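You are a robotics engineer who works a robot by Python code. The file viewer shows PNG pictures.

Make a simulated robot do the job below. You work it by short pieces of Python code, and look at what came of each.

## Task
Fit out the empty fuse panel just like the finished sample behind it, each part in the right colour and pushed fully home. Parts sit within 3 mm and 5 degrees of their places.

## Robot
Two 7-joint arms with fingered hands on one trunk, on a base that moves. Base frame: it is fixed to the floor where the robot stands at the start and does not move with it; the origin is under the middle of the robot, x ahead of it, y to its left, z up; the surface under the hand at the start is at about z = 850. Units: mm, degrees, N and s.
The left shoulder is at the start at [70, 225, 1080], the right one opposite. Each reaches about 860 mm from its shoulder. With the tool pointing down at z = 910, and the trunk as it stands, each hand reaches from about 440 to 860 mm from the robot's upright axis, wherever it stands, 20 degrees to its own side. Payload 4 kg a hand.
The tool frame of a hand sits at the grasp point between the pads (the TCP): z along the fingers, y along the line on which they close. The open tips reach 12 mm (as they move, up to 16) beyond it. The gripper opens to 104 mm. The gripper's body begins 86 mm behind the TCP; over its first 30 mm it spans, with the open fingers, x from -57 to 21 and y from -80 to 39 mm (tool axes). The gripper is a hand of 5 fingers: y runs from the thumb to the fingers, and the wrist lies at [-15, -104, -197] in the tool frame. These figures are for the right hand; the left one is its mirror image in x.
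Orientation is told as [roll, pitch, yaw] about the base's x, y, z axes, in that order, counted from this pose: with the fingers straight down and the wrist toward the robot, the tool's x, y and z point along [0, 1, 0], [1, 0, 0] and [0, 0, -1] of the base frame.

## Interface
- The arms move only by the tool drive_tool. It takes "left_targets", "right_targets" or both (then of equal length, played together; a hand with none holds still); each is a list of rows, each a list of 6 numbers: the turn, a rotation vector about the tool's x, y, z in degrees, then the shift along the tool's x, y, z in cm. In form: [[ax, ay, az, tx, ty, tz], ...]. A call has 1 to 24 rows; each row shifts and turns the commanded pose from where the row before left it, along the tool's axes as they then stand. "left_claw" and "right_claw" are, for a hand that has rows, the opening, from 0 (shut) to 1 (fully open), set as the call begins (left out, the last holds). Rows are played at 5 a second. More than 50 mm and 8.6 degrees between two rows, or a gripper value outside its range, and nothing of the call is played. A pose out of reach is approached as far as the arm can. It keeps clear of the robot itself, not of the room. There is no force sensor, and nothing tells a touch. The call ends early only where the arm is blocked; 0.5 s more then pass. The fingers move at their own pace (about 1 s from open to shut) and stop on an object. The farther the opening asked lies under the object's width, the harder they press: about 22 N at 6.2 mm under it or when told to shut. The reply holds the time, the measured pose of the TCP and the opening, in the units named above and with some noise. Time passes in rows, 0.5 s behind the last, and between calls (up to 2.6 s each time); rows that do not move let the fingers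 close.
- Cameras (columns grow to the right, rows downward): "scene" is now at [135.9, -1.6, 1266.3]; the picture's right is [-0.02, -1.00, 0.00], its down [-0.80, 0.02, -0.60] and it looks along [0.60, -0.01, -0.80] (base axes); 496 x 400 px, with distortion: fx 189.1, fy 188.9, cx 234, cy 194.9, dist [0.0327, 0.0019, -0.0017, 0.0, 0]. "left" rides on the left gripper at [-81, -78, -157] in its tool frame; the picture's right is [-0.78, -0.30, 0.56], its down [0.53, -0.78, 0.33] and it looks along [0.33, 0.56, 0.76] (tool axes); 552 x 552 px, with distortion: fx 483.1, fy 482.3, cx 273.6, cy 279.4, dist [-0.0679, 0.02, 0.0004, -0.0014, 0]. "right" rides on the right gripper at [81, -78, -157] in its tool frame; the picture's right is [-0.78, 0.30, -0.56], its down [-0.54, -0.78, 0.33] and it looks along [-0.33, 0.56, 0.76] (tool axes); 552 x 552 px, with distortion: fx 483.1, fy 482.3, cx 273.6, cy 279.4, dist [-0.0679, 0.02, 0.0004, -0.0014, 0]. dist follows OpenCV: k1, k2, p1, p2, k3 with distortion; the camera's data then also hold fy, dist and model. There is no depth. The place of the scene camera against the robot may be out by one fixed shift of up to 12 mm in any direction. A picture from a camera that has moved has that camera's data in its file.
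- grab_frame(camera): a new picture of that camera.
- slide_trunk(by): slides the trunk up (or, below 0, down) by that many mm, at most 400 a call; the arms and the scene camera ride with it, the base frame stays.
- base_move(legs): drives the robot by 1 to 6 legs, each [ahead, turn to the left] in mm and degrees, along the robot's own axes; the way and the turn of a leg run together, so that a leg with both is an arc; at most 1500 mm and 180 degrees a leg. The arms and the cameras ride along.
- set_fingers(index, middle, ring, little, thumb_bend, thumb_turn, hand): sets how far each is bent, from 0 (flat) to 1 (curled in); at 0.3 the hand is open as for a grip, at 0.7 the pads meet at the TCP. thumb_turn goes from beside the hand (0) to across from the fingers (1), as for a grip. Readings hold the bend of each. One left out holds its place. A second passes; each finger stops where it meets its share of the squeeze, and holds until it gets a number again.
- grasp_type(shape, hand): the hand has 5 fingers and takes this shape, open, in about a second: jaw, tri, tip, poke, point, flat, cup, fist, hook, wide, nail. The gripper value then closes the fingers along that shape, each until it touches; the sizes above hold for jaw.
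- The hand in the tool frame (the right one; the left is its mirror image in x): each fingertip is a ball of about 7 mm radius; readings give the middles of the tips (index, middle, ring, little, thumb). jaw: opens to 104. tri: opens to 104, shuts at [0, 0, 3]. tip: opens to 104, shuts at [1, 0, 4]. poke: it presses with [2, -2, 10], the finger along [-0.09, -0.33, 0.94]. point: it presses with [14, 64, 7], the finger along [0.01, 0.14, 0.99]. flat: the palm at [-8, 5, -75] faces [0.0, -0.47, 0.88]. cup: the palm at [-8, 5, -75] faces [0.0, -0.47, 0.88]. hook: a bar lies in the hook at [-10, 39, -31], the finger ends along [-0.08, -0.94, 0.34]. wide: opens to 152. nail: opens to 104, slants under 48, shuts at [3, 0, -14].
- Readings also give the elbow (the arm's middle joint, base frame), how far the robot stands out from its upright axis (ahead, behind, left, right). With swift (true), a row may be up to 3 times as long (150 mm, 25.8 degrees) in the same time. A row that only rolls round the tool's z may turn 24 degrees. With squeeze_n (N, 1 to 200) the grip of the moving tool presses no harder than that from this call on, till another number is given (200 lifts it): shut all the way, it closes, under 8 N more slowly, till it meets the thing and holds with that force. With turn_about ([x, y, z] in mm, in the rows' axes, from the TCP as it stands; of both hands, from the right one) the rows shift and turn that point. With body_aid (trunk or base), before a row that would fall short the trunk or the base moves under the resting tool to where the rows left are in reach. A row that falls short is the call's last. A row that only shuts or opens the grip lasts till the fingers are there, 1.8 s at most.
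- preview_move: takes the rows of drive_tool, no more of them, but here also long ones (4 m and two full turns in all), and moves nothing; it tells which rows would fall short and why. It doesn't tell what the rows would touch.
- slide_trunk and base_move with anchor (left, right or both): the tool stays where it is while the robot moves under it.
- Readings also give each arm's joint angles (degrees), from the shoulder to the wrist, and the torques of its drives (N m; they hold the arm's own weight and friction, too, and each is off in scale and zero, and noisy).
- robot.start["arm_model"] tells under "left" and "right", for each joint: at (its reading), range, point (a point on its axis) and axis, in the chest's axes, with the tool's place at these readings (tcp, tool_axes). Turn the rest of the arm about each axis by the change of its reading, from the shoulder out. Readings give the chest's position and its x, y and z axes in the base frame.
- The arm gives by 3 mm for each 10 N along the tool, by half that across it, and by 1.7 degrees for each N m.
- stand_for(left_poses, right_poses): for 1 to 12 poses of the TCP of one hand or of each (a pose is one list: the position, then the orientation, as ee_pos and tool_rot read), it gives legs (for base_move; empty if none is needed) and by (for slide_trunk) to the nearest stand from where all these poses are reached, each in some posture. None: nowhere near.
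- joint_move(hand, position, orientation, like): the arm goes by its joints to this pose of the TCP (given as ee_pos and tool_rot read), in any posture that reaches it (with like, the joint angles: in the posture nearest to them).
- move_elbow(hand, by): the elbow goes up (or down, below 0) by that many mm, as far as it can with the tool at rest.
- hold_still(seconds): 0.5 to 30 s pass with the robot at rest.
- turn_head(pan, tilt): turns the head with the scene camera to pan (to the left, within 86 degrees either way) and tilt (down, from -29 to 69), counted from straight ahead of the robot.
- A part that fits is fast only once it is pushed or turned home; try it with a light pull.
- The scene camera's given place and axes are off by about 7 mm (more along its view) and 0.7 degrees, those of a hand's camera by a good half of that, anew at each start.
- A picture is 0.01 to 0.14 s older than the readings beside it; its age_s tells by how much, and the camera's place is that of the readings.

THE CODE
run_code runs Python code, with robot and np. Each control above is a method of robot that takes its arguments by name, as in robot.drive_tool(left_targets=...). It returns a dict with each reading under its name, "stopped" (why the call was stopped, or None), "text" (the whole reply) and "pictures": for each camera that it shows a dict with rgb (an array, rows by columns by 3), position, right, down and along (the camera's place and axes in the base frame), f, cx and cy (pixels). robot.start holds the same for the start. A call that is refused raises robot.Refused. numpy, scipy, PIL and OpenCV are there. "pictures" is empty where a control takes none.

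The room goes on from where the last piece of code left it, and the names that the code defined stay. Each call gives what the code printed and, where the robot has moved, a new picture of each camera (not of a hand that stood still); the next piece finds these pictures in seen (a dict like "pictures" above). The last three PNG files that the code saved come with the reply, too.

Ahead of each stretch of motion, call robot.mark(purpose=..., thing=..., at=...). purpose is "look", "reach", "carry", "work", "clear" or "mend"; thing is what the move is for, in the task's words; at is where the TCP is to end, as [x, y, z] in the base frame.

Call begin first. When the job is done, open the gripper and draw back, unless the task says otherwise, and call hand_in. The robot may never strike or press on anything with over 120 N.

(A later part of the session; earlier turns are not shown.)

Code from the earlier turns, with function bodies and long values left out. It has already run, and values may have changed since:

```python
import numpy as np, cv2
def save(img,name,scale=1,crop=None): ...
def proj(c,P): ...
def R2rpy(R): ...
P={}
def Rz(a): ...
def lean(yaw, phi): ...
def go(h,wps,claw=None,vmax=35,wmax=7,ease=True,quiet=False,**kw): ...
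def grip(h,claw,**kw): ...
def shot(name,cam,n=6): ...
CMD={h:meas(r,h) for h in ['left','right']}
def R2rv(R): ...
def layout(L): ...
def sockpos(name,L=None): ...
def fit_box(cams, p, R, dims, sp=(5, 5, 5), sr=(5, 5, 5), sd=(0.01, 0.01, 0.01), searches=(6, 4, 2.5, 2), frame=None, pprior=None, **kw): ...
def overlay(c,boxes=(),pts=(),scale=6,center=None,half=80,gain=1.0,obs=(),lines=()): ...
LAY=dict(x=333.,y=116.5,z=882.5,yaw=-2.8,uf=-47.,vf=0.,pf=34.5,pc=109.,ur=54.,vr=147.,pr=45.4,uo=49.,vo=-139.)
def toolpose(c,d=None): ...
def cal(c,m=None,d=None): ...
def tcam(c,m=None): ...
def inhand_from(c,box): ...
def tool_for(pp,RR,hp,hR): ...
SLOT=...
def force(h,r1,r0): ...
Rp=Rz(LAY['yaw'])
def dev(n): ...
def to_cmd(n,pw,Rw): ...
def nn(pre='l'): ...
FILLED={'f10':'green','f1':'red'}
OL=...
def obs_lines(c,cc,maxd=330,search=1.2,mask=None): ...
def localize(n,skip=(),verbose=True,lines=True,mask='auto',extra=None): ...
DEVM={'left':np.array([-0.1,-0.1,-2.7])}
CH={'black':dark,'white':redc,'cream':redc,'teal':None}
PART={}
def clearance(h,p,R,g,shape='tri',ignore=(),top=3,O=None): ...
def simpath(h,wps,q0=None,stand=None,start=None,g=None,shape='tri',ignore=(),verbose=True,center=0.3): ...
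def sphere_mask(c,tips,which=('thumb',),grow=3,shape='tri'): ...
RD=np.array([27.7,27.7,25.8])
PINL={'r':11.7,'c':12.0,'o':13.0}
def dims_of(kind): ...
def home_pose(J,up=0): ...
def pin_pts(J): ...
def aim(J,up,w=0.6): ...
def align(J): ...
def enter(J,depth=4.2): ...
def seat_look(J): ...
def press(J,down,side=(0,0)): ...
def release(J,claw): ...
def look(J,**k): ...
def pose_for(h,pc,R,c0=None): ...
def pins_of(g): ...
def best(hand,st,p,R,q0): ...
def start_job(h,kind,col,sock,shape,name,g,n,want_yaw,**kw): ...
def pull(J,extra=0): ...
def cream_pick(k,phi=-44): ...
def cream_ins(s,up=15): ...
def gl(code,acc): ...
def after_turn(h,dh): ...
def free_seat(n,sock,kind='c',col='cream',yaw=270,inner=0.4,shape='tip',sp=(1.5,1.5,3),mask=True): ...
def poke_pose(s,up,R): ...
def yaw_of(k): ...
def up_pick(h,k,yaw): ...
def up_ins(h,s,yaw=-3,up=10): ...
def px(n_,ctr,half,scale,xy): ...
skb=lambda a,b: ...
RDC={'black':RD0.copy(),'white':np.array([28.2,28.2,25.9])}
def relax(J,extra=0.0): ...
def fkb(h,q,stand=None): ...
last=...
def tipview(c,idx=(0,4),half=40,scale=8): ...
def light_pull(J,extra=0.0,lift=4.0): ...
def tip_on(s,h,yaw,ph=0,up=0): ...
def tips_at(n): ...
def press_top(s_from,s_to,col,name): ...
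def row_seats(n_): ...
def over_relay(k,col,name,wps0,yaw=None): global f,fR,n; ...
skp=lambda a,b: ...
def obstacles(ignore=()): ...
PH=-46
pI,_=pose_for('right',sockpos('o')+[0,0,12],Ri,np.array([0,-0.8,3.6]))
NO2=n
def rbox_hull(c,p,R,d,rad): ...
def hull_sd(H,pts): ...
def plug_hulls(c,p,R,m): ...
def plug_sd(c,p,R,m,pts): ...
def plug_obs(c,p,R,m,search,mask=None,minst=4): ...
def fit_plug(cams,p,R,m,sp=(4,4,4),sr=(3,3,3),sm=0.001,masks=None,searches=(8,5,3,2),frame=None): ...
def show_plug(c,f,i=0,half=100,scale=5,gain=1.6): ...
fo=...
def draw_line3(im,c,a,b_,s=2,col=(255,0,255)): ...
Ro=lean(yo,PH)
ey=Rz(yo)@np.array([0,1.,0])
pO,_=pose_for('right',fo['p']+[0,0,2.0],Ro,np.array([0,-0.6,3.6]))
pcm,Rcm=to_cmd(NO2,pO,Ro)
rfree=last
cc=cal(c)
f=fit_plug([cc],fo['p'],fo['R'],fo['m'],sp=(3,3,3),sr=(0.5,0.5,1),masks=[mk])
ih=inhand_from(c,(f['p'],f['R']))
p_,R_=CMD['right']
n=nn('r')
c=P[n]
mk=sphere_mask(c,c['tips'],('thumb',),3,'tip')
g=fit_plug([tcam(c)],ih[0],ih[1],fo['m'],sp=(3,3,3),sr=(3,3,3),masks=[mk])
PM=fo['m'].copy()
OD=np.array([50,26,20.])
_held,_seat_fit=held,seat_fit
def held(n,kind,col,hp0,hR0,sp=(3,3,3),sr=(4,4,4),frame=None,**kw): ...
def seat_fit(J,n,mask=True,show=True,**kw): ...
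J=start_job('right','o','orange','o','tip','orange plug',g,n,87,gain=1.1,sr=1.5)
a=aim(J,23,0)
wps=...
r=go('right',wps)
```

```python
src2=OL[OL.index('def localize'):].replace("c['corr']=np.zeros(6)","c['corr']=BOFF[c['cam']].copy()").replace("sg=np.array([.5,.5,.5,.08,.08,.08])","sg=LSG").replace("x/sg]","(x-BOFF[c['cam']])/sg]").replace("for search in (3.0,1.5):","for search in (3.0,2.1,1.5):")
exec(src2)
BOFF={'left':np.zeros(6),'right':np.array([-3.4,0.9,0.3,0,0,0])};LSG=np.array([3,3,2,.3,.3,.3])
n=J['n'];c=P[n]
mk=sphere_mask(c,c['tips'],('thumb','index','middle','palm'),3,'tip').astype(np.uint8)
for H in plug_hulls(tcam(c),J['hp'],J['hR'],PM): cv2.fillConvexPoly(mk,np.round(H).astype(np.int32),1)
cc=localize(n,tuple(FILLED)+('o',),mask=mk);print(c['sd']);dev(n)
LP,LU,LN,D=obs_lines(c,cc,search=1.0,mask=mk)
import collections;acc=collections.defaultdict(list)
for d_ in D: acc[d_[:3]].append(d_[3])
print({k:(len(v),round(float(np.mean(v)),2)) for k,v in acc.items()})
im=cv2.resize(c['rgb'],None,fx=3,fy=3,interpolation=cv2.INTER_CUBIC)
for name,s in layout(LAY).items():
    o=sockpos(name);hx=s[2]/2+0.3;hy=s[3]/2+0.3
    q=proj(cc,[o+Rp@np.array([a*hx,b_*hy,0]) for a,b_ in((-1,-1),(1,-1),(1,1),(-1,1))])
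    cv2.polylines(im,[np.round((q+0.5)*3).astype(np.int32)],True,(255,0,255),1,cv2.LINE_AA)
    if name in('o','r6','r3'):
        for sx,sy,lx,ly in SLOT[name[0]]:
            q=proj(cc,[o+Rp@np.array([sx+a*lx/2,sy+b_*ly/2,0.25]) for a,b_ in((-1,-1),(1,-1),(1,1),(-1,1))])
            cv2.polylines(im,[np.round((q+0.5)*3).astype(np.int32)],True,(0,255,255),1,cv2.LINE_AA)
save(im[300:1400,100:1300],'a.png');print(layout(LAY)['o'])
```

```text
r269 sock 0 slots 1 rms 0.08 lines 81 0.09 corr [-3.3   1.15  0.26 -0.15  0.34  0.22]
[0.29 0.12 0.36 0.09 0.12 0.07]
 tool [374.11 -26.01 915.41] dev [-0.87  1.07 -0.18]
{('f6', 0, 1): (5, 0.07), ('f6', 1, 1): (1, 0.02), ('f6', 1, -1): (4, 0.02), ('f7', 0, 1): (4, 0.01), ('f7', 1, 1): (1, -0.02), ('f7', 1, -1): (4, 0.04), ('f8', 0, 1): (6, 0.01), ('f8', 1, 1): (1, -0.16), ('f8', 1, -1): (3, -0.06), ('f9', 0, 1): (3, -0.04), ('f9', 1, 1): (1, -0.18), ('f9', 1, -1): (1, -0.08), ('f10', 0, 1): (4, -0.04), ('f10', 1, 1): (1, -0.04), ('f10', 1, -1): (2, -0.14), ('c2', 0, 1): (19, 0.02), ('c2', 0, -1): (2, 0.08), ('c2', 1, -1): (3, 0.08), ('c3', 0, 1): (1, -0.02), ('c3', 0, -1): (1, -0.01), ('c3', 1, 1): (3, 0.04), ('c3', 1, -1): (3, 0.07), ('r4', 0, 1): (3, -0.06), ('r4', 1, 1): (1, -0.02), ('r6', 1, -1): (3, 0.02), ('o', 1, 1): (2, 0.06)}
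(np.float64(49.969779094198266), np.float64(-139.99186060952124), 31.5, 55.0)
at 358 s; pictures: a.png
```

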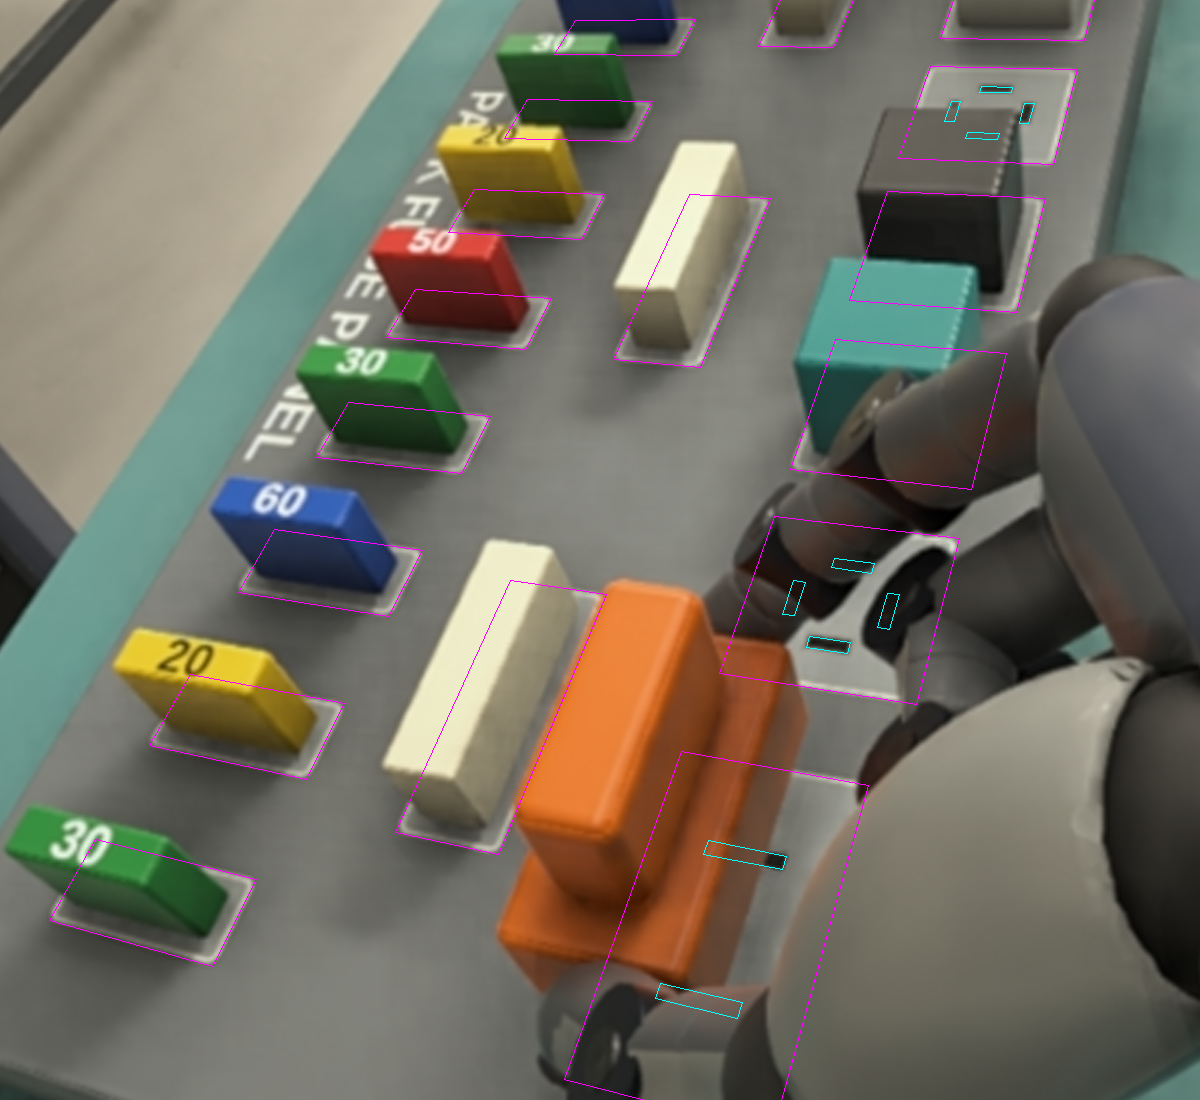

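```python
BOFF['right']=np.array([-3.3,1.1,0.3,-0.13,0.3,0.2]);LSG=np.array([.7,.7,.7,.08,.08,.08])
look(J)
DEVM['right']=np.array([-0.9,1.0,0.0])
robot.mark(purpose='work',thing='orange plug',at=list(tool_for(*home_pose(J),J['hp'],J['hR'])[0]))
align(J)
if J['err']<0.6: enter(J)
```

```text
r270 sock 0 slots 1 rms 0.09 lines 78 0.09 corr [-3.31  1.14  0.27 -0.15  0.33  0.21]
 tool [374.1  -26.02 915.41] dev [-0.88  1.07 -0.17]
 in hand [-1.53 -1.76  5.69] [ 0.02 -0.02  0.02] n 159 inl 0.97 sd [0.02 0.04 0.18 0.15 0.08 0.09]
 body [-2.08  1.54 22.85] rot [-0.29  0.69 -0.07] tips [-2.36  1.4 ] err 2.37 tipz 9.05
r271 sock 0 slots 1 rms 0.19 lines 102 0.08 corr [-2.71  0.89 -0.53 -0.17  0.32  0.22]
 tool [376.26 -27.92 907.75] dev [-0.66  0.8  -0.06]
 in hand [-1.49 -1.79  5.67] [0.03 0.01 0.03] n 160 inl 0.97 sd [0.02 0.04 0.18 0.15 0.08 0.09]
 body [ 0.26 -0.25 15.16] rot [-0.12 -0.43 -0.08] tips [ 0.45 -0.29] err 0.46 tipz 1.36
 F [0.9  1.36 2.93]
r272 sock 0 slots 1 rms 0.09 lines 109 0.06 corr [-2.28  0.78  0.08 -0.16  0.3   0.18]
 tool [376.83 -27.89 903.32] dev [0.03 0.65 1.12]
 in hand [-0.41 -1.54  5.42] [-0.05 -0.03  1.21] n 166 inl 1.0 sd [0.02 0.03 0.16 0.13 0.08 0.08]
 body [ 0.23  0.08 11.71] rot [-0.74  0.12 -0.91] tips [ 0.2  -0.23] err 0.39 tipz -2.09
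 lag 1.18
at 360 s; pictures: scene, right, a.png
```

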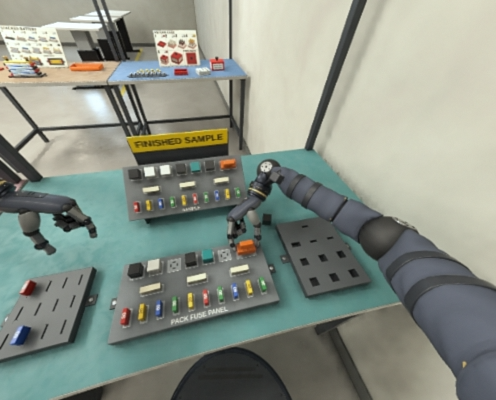

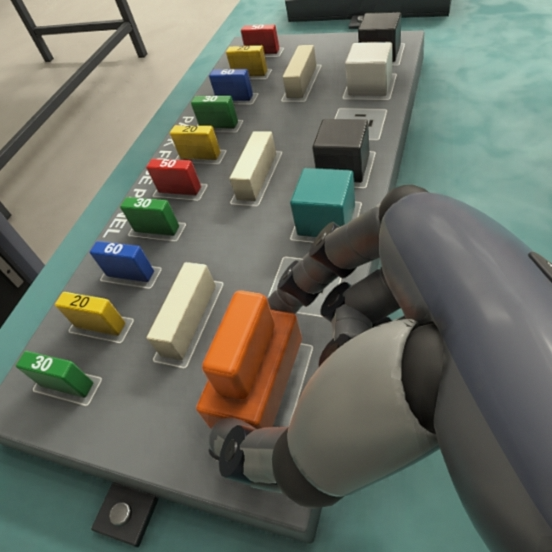

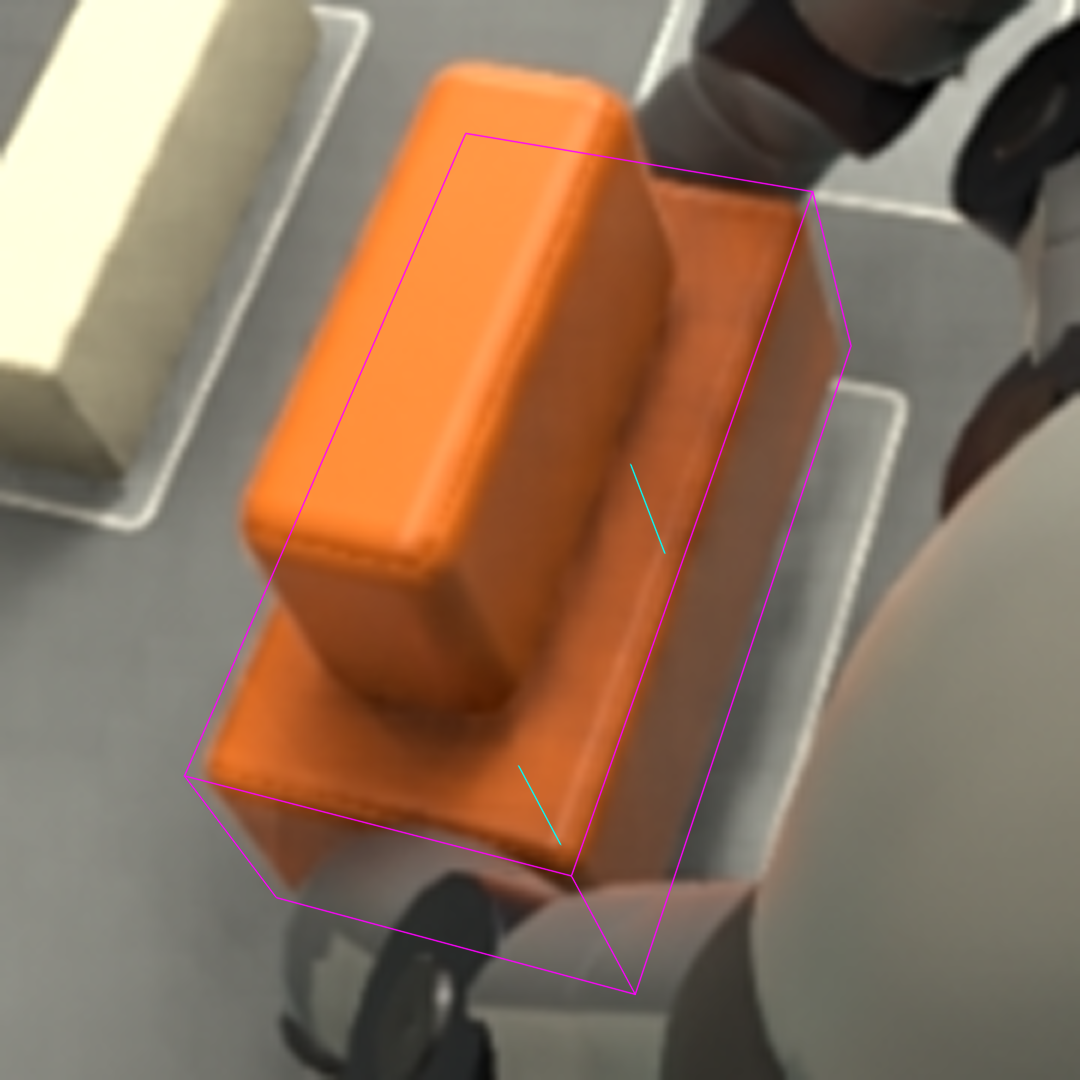

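```python
press(J,10)
print(J['gap'],J['F'])
if J['gap']<9.5:
    press(J,J['gap']+9.5)
    print(J['gap'],J['F'])
```

```text
F [ 2.25 -1.37 10.63] open 41.8
r273 sock 0 slots 0 rms - lines 113 0.07 corr [-2.12  0.89 -0.13 -0.12  0.28  0.18]
 tool [377.15 -28.09 896.38] dev [0.36 0.46 4.18]
 seat [ 0.2  -0.06  5.92] [-0.56 -0.02 -0.45] 164 0.99 in hand [ 0.68 -1.51  4.89]
5.9204161629490955 [ 2.25 -1.37 10.63]
 F [ 1.62 -3.39 25.72] open 42.4
r274 sock 0 slots 0 rms - lines 122 0.06 corr [-2.05  0.78  0.39 -0.19  0.28  0.12]
 tool [378.68 -27.41 888.09] dev [ 1.88  1.14 11.3 ]
 seat [0.1  0.08 0.24] [ 0.06  0.45 -0.94] 167 0.99 in hand [ 3.7  -2.12  4.25]
0.2425888037794266 [ 1.62 -3.39 25.72]
at 362 s; pictures: scene, right, a.png
```

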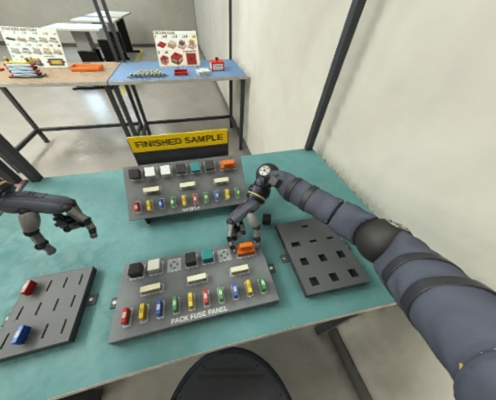

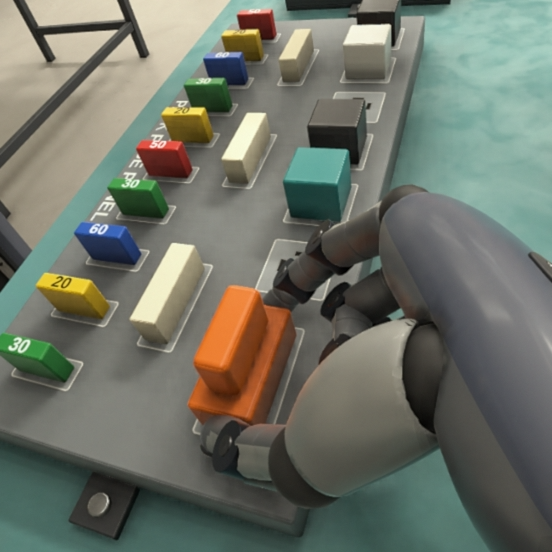

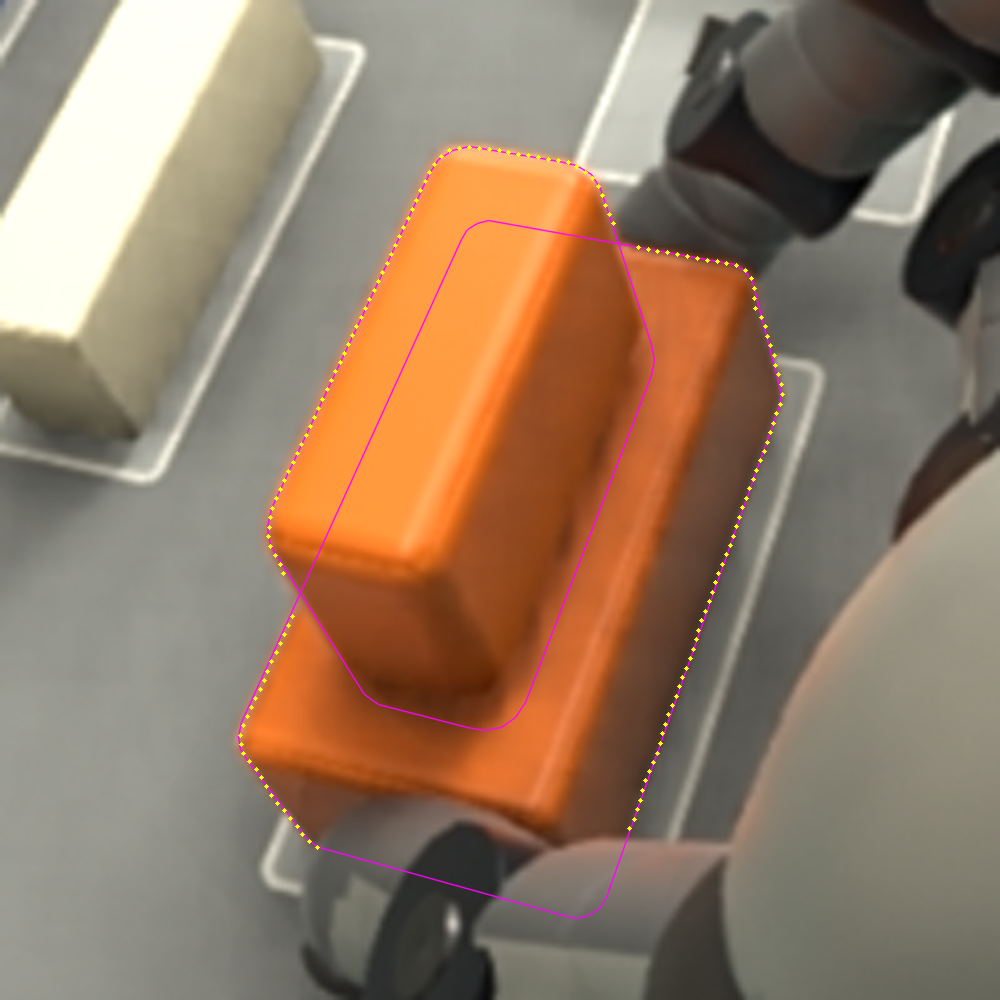

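```python
press(J,4)
print(J['gap'],J['F'])
dg=light_pull(J,0.0,5.8)
if dg<0.45:
    J['zt']+=1.0
    via=release(J,0.57)
    PART['b2'].update(p=np.array([464.6,-132.6,876.8])-[BOFF['right'][0]*0.3,0,0],R=Rz(-23.3))
    RD[:]=RDC['black']
    pb,Rb_=pose_for('right',PART['b2']['p']+[0,0,3.4],lean(66.7,0),np.array([0,-0.7,3.6]))
    wps=[via,(np.array([405,-45,945.]),lean(83,-36)),(np.array([452,-115,938.]),lean(70,-8)),(pb+[0,0,35],Rb_)]
    simpath('right',wps+[(pb,Rb_)],g=36,shape='tip',ignore=('panel',))
```

```text
F [ 3.4  -4.32 30.88] open 42.8
r275 sock 0 slots 0 rms - lines 128 0.07 corr [-2.25  0.88  0.59 -0.14  0.28  0.16]
 tool [379.37 -27.26 886.42] dev [ 2.57  1.29 13.64]
 seat [0.16 0.06 0.47] [ 0.18  0.42 -1.  ] 170 0.99 in hand [ 5.5  -2.28  3.41]
0.467222930564958 [ 3.4  -4.32 30.88]
 pull F [ 1.38  1.09 -3.35]
r276 sock 0 slots 0 rms - lines 130 0.07 corr [-2.43  1.02  0.22 -0.13  0.29  0.16]
 tool [376.94 -28.03 891.22] dev [ 0.14  0.52 -1.06]
 seat [0.17 0.03 0.44] [ 0.01  0.32 -0.85] 164 0.99 in hand [ 0.31 -1.45  4.98]
 gap 0.47 -> 0.44
  err 0.0 margin 16 q [ 62.  21. -68.  70. 118. -99. -35.] elb [ 248. -283. 1045.] cam 82
  err 0.0 margin 18 q [ 66.  25. -66.  76. 115. -94. -35.] elb [ 244. -306. 1068.] cam 84
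  err 0.0 margin 25 q [ 64.  40. -63.  92.  99. -75. -37.] elb [ 185. -371. 1082.] cam 94
  err 0.0 margin 43 q [ 62.  43. -63.  96.  92. -68. -37.] elb [ 168. -381. 1077.] cam 98
  err 0.0 margin 48 q [ 59.  43. -64.  94.  91. -65. -40.] elb [ 163. -377. 1063.] cam 99
  hand (2.5, 'o', 'thumb0') arm (59.6, 'srelays')
at 364 s; pictures: scene, right, a.png
```

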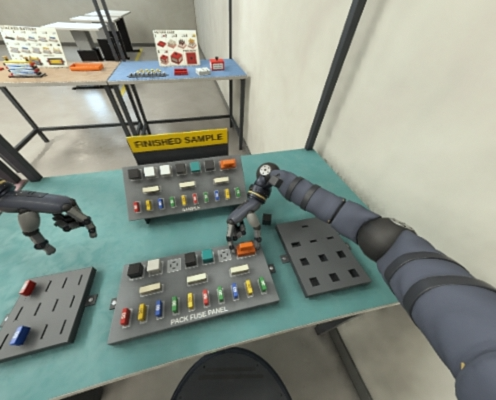

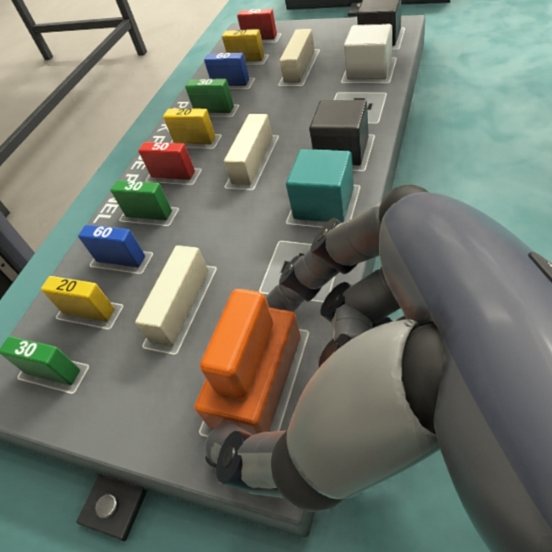

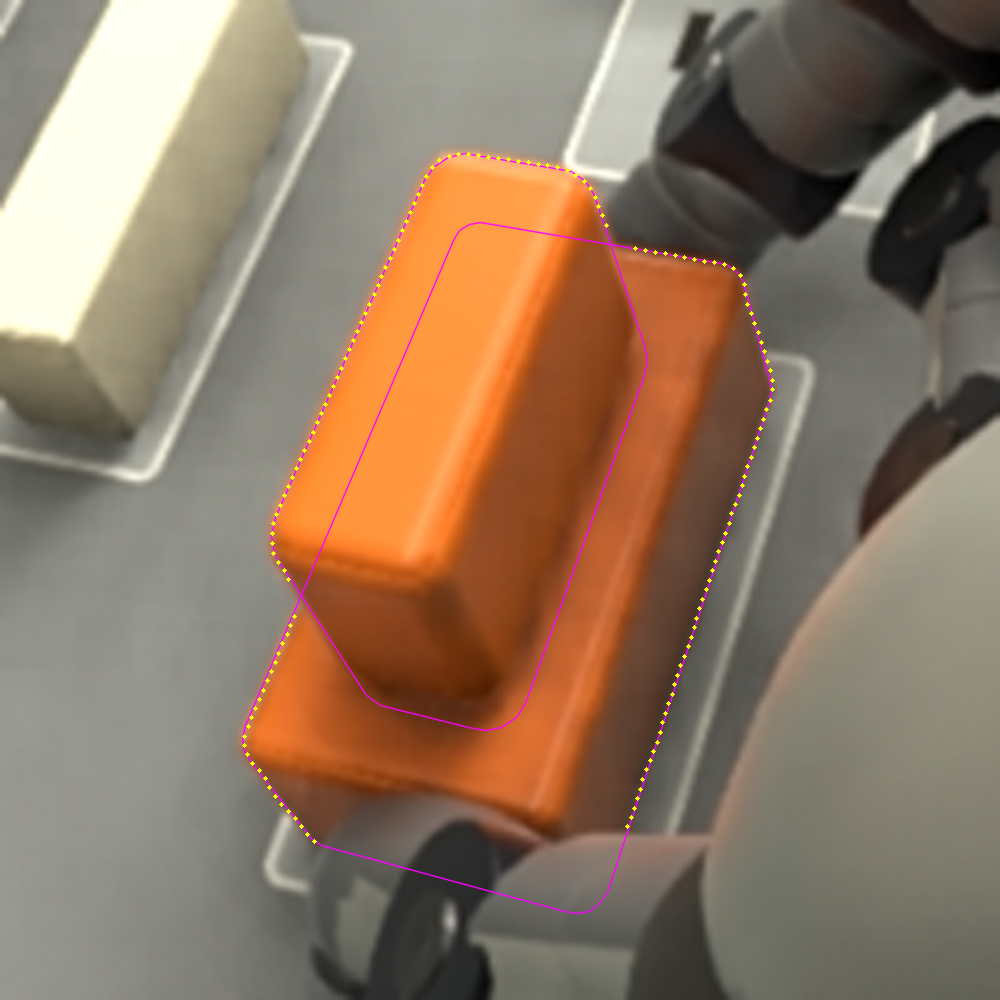

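```python
PART['b2']['p']=np.array([466.8,-133.5,876.8])
over_relay('b2','black','black relay',[via,(np.array([400,-40,948.]),lean(83,-38)),(np.array([452,-115,940.]),lean(70,-8))],66.7)
print(toolpose(P[n])[0], P[n].get('corr'))
```

```text
err 0.0 margin 16 q [ 62.  21. -68.  70. 118. -99. -35.] elb [ 248. -283. 1045.] cam 82
  err 0.0 margin 18 q [ 65.  24. -66.  76. 116. -95. -33.] elb [ 246. -304. 1067.] cam 86
  err 0.0 margin 23 q [ 65.  40. -63.  92.  99. -76. -37.] elb [ 185. -371. 1083.] cam 94
  err 0.0 margin 43 q [ 62.  43. -63.  95.  92. -68. -38.] elb [ 168. -381. 1077.] cam 98
  hand (-10.2, 'o', 'index0') arm (59.6, 'srelays')
t=366.9 right pos [ 468.7 -133.9  917.6] rot [-0.1, 0.1, 66.7] dev [ 1.6 -1.  -1.2] rdev [-0.1 -0.1  0. ] open 59.4 q [61.5, 42.6, -61.9, 94.9, 91.8, -69.0, -37.7] elb [168.8, -378.6, 1072.6] chestz 1187.3 stopped None
r277
[ 465.86 -133.87  877.87] -23.48943492790511 94 1.0 [0.21 0.11 0.39 0.25 0.26 0.3 ]
[ 469.04 -133.87  918.28] None
at 367 s; pictures: scene, right, b.png
```

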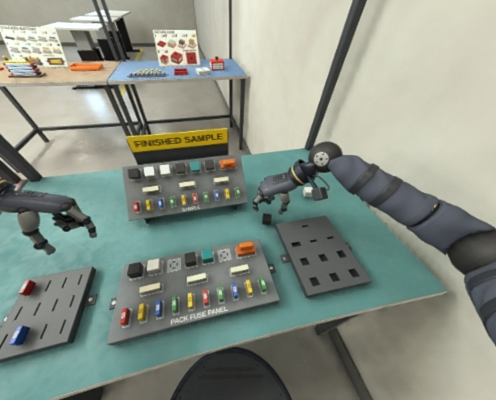

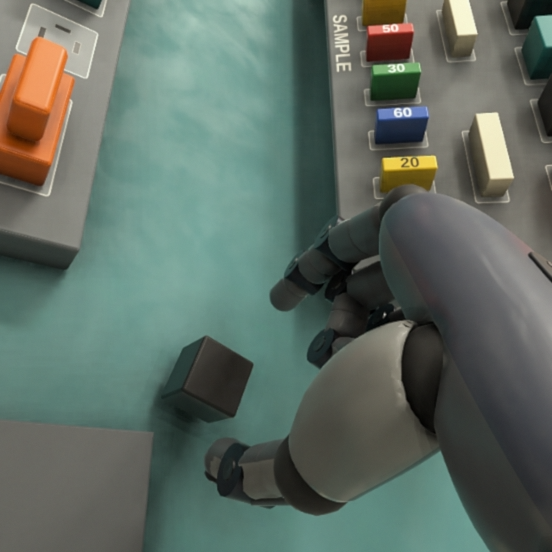

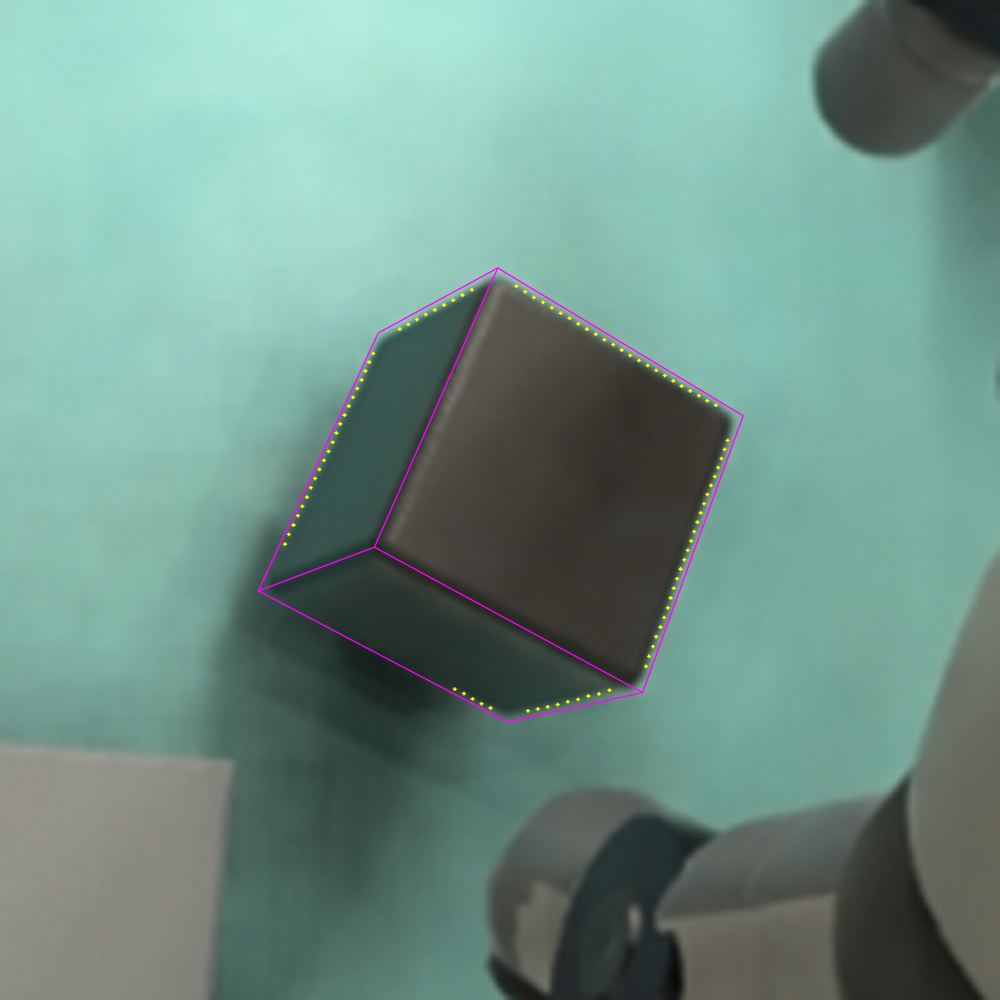

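```python
RDC['black']=np.array([27.82,27.82,25.88]);RD[:]=RDC['black']
def lower_on(col,yaw_near):
    global f,n,ih
    c=P[n];cc=cal(c);mk=sphere_mask(c,c['tips'],('thumb',),3,'tip');inn=0.0 if col=='black' else 0.2
    f0=fit_box([cc],fR['p'],fR['R'],RD,sp=(3,3,1.0),sr=(0.3,0.3,3),chan=CH[col],searches=(5,2.5,1.5),step=2,rad=1.6,inner=inn,minst=2.5,mask=mk)
    yw=np.degrees(np.arctan2(f0['R'][1,0],f0['R'][0,0]));yw+=90*round((yaw_near-yw)/90);print(f0['p'],yw)
    Rw=lean(yw,0);pw,_=pose_for('right',f0['p']+[0,0,3.0],Rw,np.array([0,-0.8,3.6]))
    pcm,Rcm=to_cmd(n,pw,Rw)
    r=go('right',[(pcm,Rcm)],vmax=20,claw=0.39)
    n=nn('r');shot(n,'right');print(n,r['right_fingertips'])
    c=P[n];cc=cal(c);mk=sphere_mask(c,c['tips'],('thumb',),3,'tip')
    f=fit_box([cc],f0['p'],f0['R'],RD,sp=(2,2,1.0),sr=(0.3,0.3,1),chan=CH[col],searches=(7,5,3,2),step=2,rad=1.6,inner=inn,minst=2.5,mask=mk)
    print(f['p'],f['n'],f['inl'],f['sd'][:6]);ih=inhand_from(c,(f['p'],f['R']));print(ih)
    save(overlay(cc,[(f['p'],f['R'],RD)],half=100,scale=5,obs=f['obs'],gain=1.4),'a.png')
lower_on('black',66)
```

```text
[ 466.13 -133.77  877.32] 66.51504479786368
t=368.1 right pos [ 464.5 -133.8  883.6] rot [0.0, 0.1, 66.7] dev [ 0.  -1.8 -0.8] rdev [-0.1 -0.   0.2] open 39.0 q [58.9, 42.8, -64.2, 93.9, 90.8, -65.2, -39.9] elb [160.0, -377.8, 1060.9] chestz 1187.3 stopped None
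r278 [[0.4, 23.3, 2.6], [-9.1, -4.4, -47.6], [-24.5, -6.2, -55.3], [-35.8, -7.3, -61.7], [-0.2, -26.1, 2.3]]
[ 465.92 -133.74  877.18] 92 1.0 [0.18 0.09 0.27 0.26 0.26 0.31]
(array([-0.01, -0.02,  6.66]), array([[-1., -0.,  0.],
       [-0.,  1.,  0.],
       [-0.,  0., -1.]]))
at 368 s; pictures: scene, right, a.png
```

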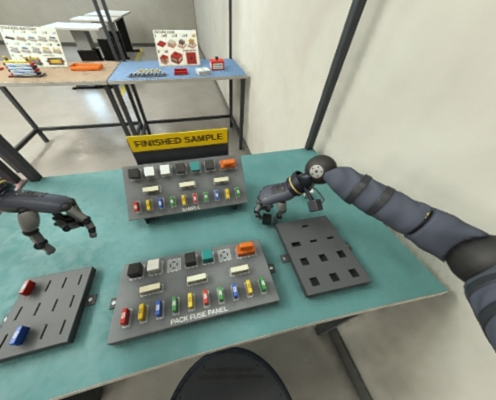

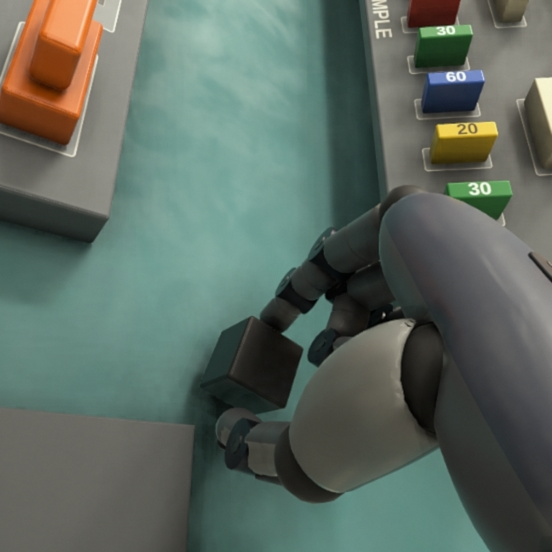

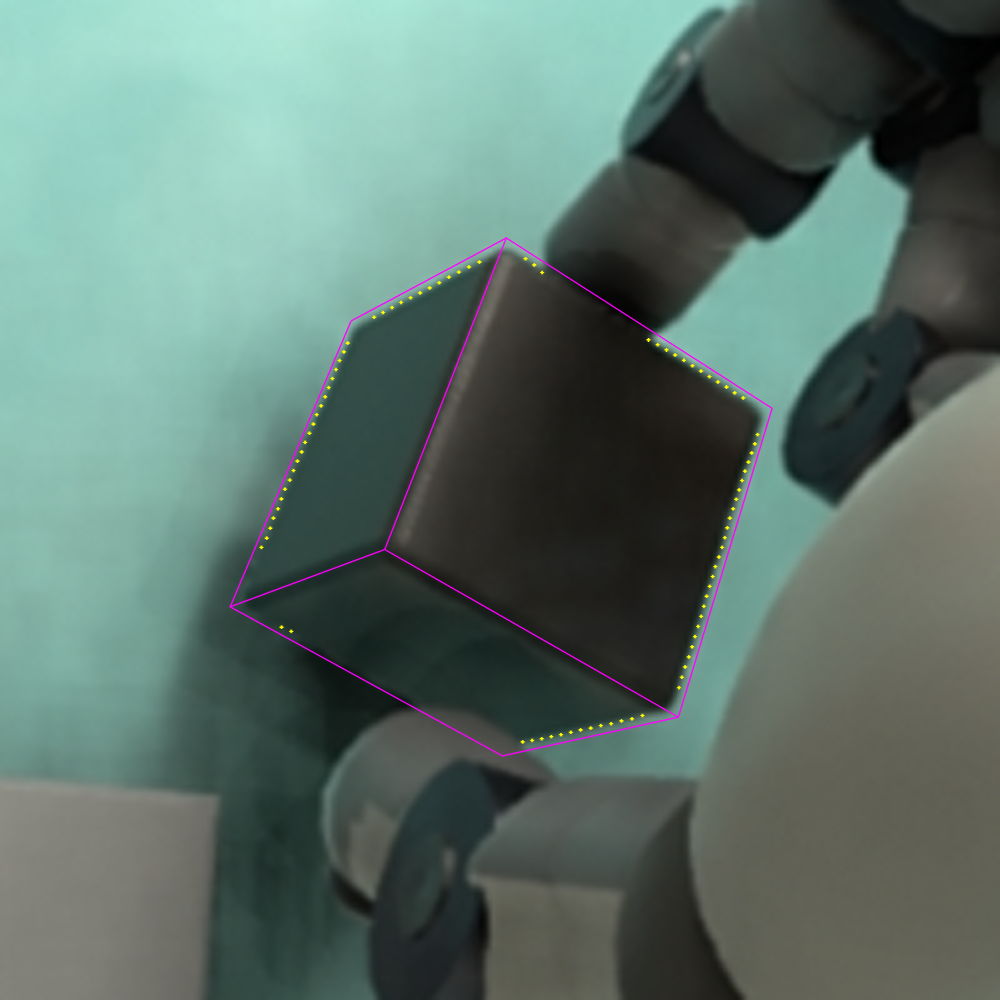

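```python
g=dict(p=np.array([0,-1.2,6.6]),R=ih[1])
J=start_job('right','r','black','r6','tip','black relay',g,n,-3,inner=0.0,gain=1.5,sr=0.5)
DEVM['right']=np.array([-1.5,0.6,-0.3])
p_,R_=CMD['right'];a=aim(J,21,0);print(a[0],R2rpy(a[1]))
wps=[(p_+[0,0,42],R_),(np.array([450,-55,958.]),lean(36,0)),(np.array([396,22,956.]),lean(3,0)),(a[0]+[0,0,16],a[1]),a]
simpath('right',wps,g=21,shape='tip',ignore=('b2',))
cl=clearance('right',a[0]-[0,0,25],a[1],26,'tip',top=4,ignore=('panel','table'));print(cl)
if cl[0][0]>10:
    r=grip('right',0.0,squeeze_n=9);print(r['right_opening'],r['right_fingertips'])
    PART['b2']['gone']=True
    robot.mark(purpose='carry',thing='black relay',at=list(sockpos('r6')+[0,0,19]))
    r=go('right',wps)
    n=nn('r');shot(n,'right');print(n,r['right_fingertips'])
    BOFF['right']=np.array([-2.0,0.9,-0.6,0.18,-0.05,-0.03]);LSG=np.array([2,2,1.2,.2,.2,.2])
    g=held(n,'r','black',g['p'],ih[1],shape='tip',inner=0.0,sp=(2,1.5,2),sr=(1,1,1),minst=2.5)
    J.update(hp=g['p'],hp0=g['p'].copy(),hR=g['R'],n=n)
    look(J);print(P[J['n']]['sd'])
```

```text
[381.88  30.74 918.45] [ 0.18 -0.21 -3.17]
  err 0.0 margin 46 q [ 63.  44. -63.  97.  93. -69. -36.] elb [ 168. -383. 1080.] cam 99
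  err 0.0 margin 28 q [ 66.  40. -67. 116.  63. -69.  21.] elb [ 191. -370. 1087.] cam 107
  err 0.0 margin 15 q [  66.   22.  -75.  128.   38. -100.   74.] elb [ 253. -293. 1064.] cam 107
  err 0.0 margin 10 q [  63.   20.  -79.  129.   32. -105.   82.] elb [ 255. -278. 1049.] cam 107
  err 0.0 margin 12 q [  62.   20.  -81.  128.   30. -103.   82.] elb [ 250. -280. 1043.] cam 107
  hand (25.2, 'tray', 'thumb0') arm (66.0, 'wall')
[(11.4, 'c3', 'thumb0'), (14.6, 'o', 'ring1'), (26.4, 'r5', 'thumb0'), (45.1, 'f8', 'thumb1')]
t=369.6 right pos [ 464.6 -133.7  884. ] rot [-0.1, 0.0, 66.7] dev [ 0.1 -1.7 -0.4] rdev [-0.1 -0.1  0.2] open 25.0 q [59.0, 42.8, -64.2, 94.0, 90.8, -65.2, -39.9] elb [159.8, -378.7, 1065.7] chestz 1187.2 stopped None
25.0 [[1.1, 17.8, 4.3], [-8.5, -3.5, -53.7], [-25.0, -7.1, -60.1], [-36.5, -7.9, -66.2], [-0.5, -18.9, 3.2]]
t=372.6 right pos [382.3  29.8 917.8] rot [0.2, -0.3, -3.2] dev [ 0.4 -0.9 -0.6] rdev [ 0.  -0.1 -0. ] open 24.8 q [58.9, 19.5, -77.9, 127.6, 27.9, -104.1, 79.3] elb [244.2, -277.2, 1027.9] chestz 1188.0 stopped None
r279 [[1.1, 17.8, 4.3], [-8.9, -2.0, -58.6], [-25.0, -4.9, -64.7], [-36.6, -4.8, -70.0], [-0.5, -18.9, 3.2]]
 in hand [ 0.27 -1.22  6.56] [ 0.45 -0.12 -0.76] n 92 inl 1.0 sd [0.17 0.19 0.35 0.52 0.45 0.33] 
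r280 sock 0 slots 0 rms - lines 27 0.03 corr [-2.01  0.8  -0.34  0.18 -0.04 -0.01]
 tool [381.    31.06 917.46] dev [-0.88  0.32 -0.99]
 in hand [ 0.26 -1.21  6.56] [ 0.03  0.02 -0.04] n 92 inl 1.0 sd [0.04 0.04 0.26 0.39 0.35 0.21] 
 body [ 0.64  0.05 20.35] rot [0.16 0.32 0.62] tips [0.49 0.11] err 0.59 tipz 8.65
[2.   0.19 0.4  0.2  0.19 0.13]
at 373 s; pictures: scene, right, a.png
```

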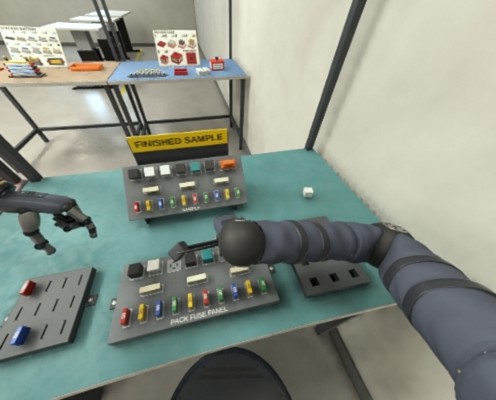

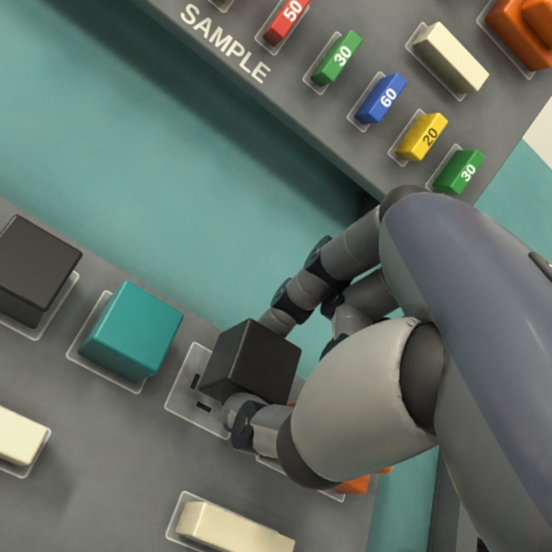

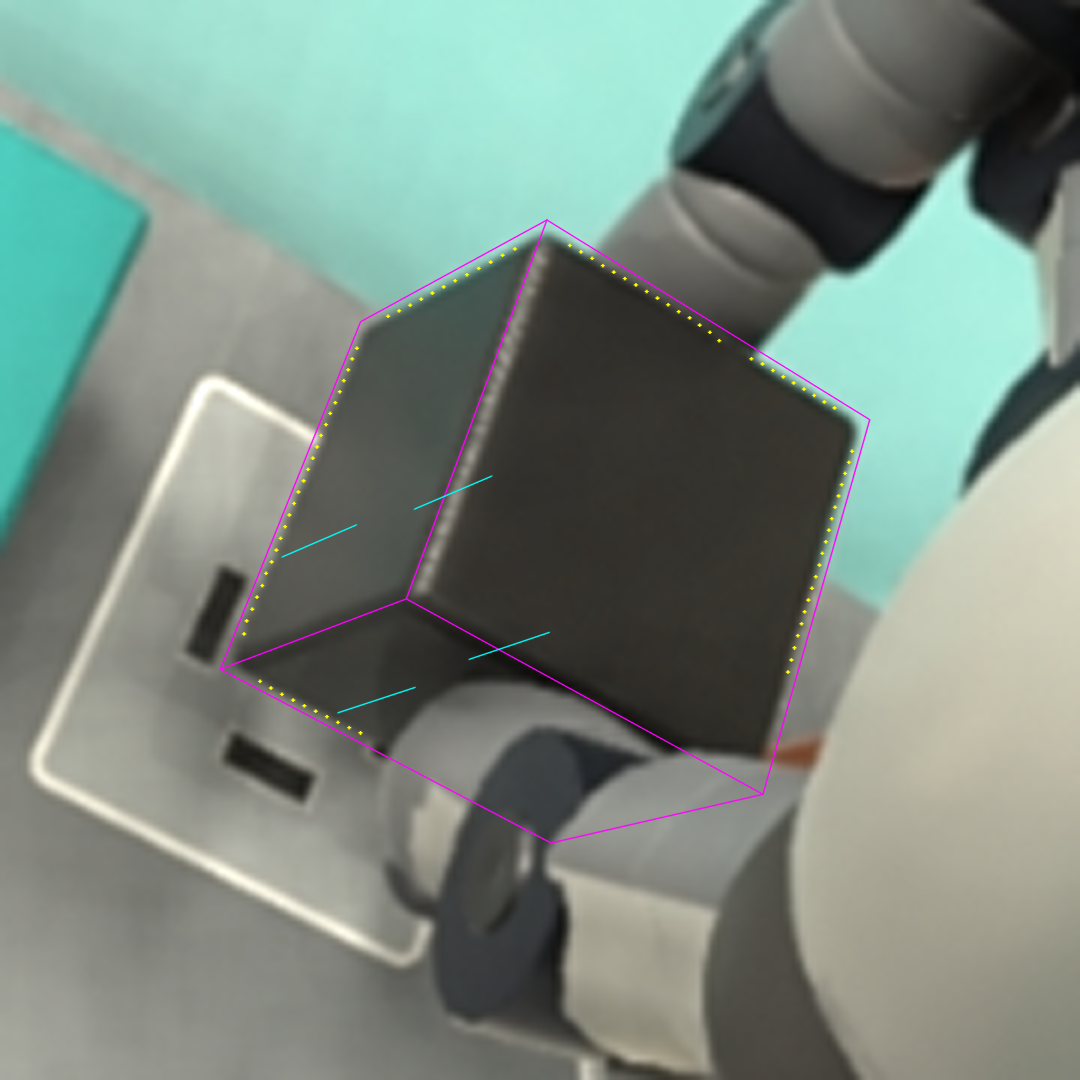

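```python
n=J['n'];c=P[n]
mk=sphere_mask(c,c['tips'],('thumb','index','middle','palm'),3,'tip').astype(np.uint8)
for bx_ in (-6,-4,0,2):
    BOFF['right'][0]=bx_;print(bx_,end=' ');localize(n,tuple(FILLED)+('r6',),mask=mk);print('    ',c['sd'])
```

```text
-6 r280 sock 0 slots 0 rms - lines 27 0.05 corr [-4.62  0.95 -0.34  0.18 -0.06 -0.01]
     [0.37 0.17 0.41 0.2  0.19 0.13]
-4 r280 sock 0 slots 0 rms - lines 27 0.05 corr [-4.53  0.93 -0.39  0.18 -0.04 -0.01]
     [0.37 0.17 0.4  0.2  0.19 0.13]
0 r280 sock 0 slots 0 rms - lines 61 0.05 corr [ 0.73  0.59 -0.29  0.28 -0.07  0.  ]
     [0.14 0.11 0.23 0.15 0.17 0.08]
2 r280 sock 0 slots 0 rms - lines 61 0.06 corr [ 0.74  0.59 -0.31  0.28 -0.06  0.  ]
     [0.14 0.11 0.23 0.15 0.17 0.08]
at 373 s; pictures: none, as the robot has not moved
```

```python
def show_lay(n,crop,slots=('r6','r3'),s=3):
    c=P[n];cc=cal(c);im=cv2.resize(c['rgb'],None,fx=s,fy=s,interpolation=cv2.INTER_CUBIC)
    for name,L_ in layout(LAY).items():
        o=sockpos(name);v=o-cc['position']
        if v@cc['along']<0.72*np.linalg.norm(v): continue
        hx=L_[2]/2+0.3;hy=L_[3]/2+0.3
        q=proj(cc,[o+Rp@np.array([a*hx,b_*hy,0]) for a,b_ in((-1,-1),(1,-1),(1,1),(-1,1))])
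        cv2.polylines(im,[np.round((q+0.5)*s).astype(np.int32)],True,(255,0,255),1,cv2.LINE_AA)
        if name in slots:
            for sx,sy,lx,ly in SLOT[name[0]]:
                q=proj(cc,[o+Rp@np.array([sx+a*lx/2,sy+b_*ly/2,0.25]) for a,b_ in((-1,-1),(1,-1),(1,1),(-1,1))])
                cv2.polylines(im,[np.round((q+0.5)*s).astype(np.int32)],True,(0,255,255),1,cv2.LINE_AA)
    x0,y0,x1,y1=crop;return im[y0*s:y1*s,x0*s:x1*s]
BOFF['right']=np.array([0.6,0.6,-0.4,0.24,-0.06,0]);LSG=np.array([.7,.7,.7,.1,.1,.1])
look(J);print(P[J['n']]['sd'])
save(show_lay(J['n'],(0,230,340,552),s=4),'b.png')
```

```text
r281 sock 0 slots 0 rms - lines 59 0.06 corr [ 0.74  0.6  -0.3   0.27 -0.07  0.  ]
 tool [383.74  30.86 917.5 ] dev [ 1.87  0.12 -0.94]
 in hand [ 0.26 -1.21  6.56] [ 0.02  0.01 -0.01] n 92 inl 1.0 sd [0.04 0.04 0.26 0.39 0.35 0.21] 
 body [ 3.39  0.   20.39] rot [0.27 0.31 0.64] tips [3.25 0.11] err 3.35 tipz 8.69
[0.1  0.09 0.22 0.09 0.09 0.06]
at 373 s; pictures: a.png, b.png
```

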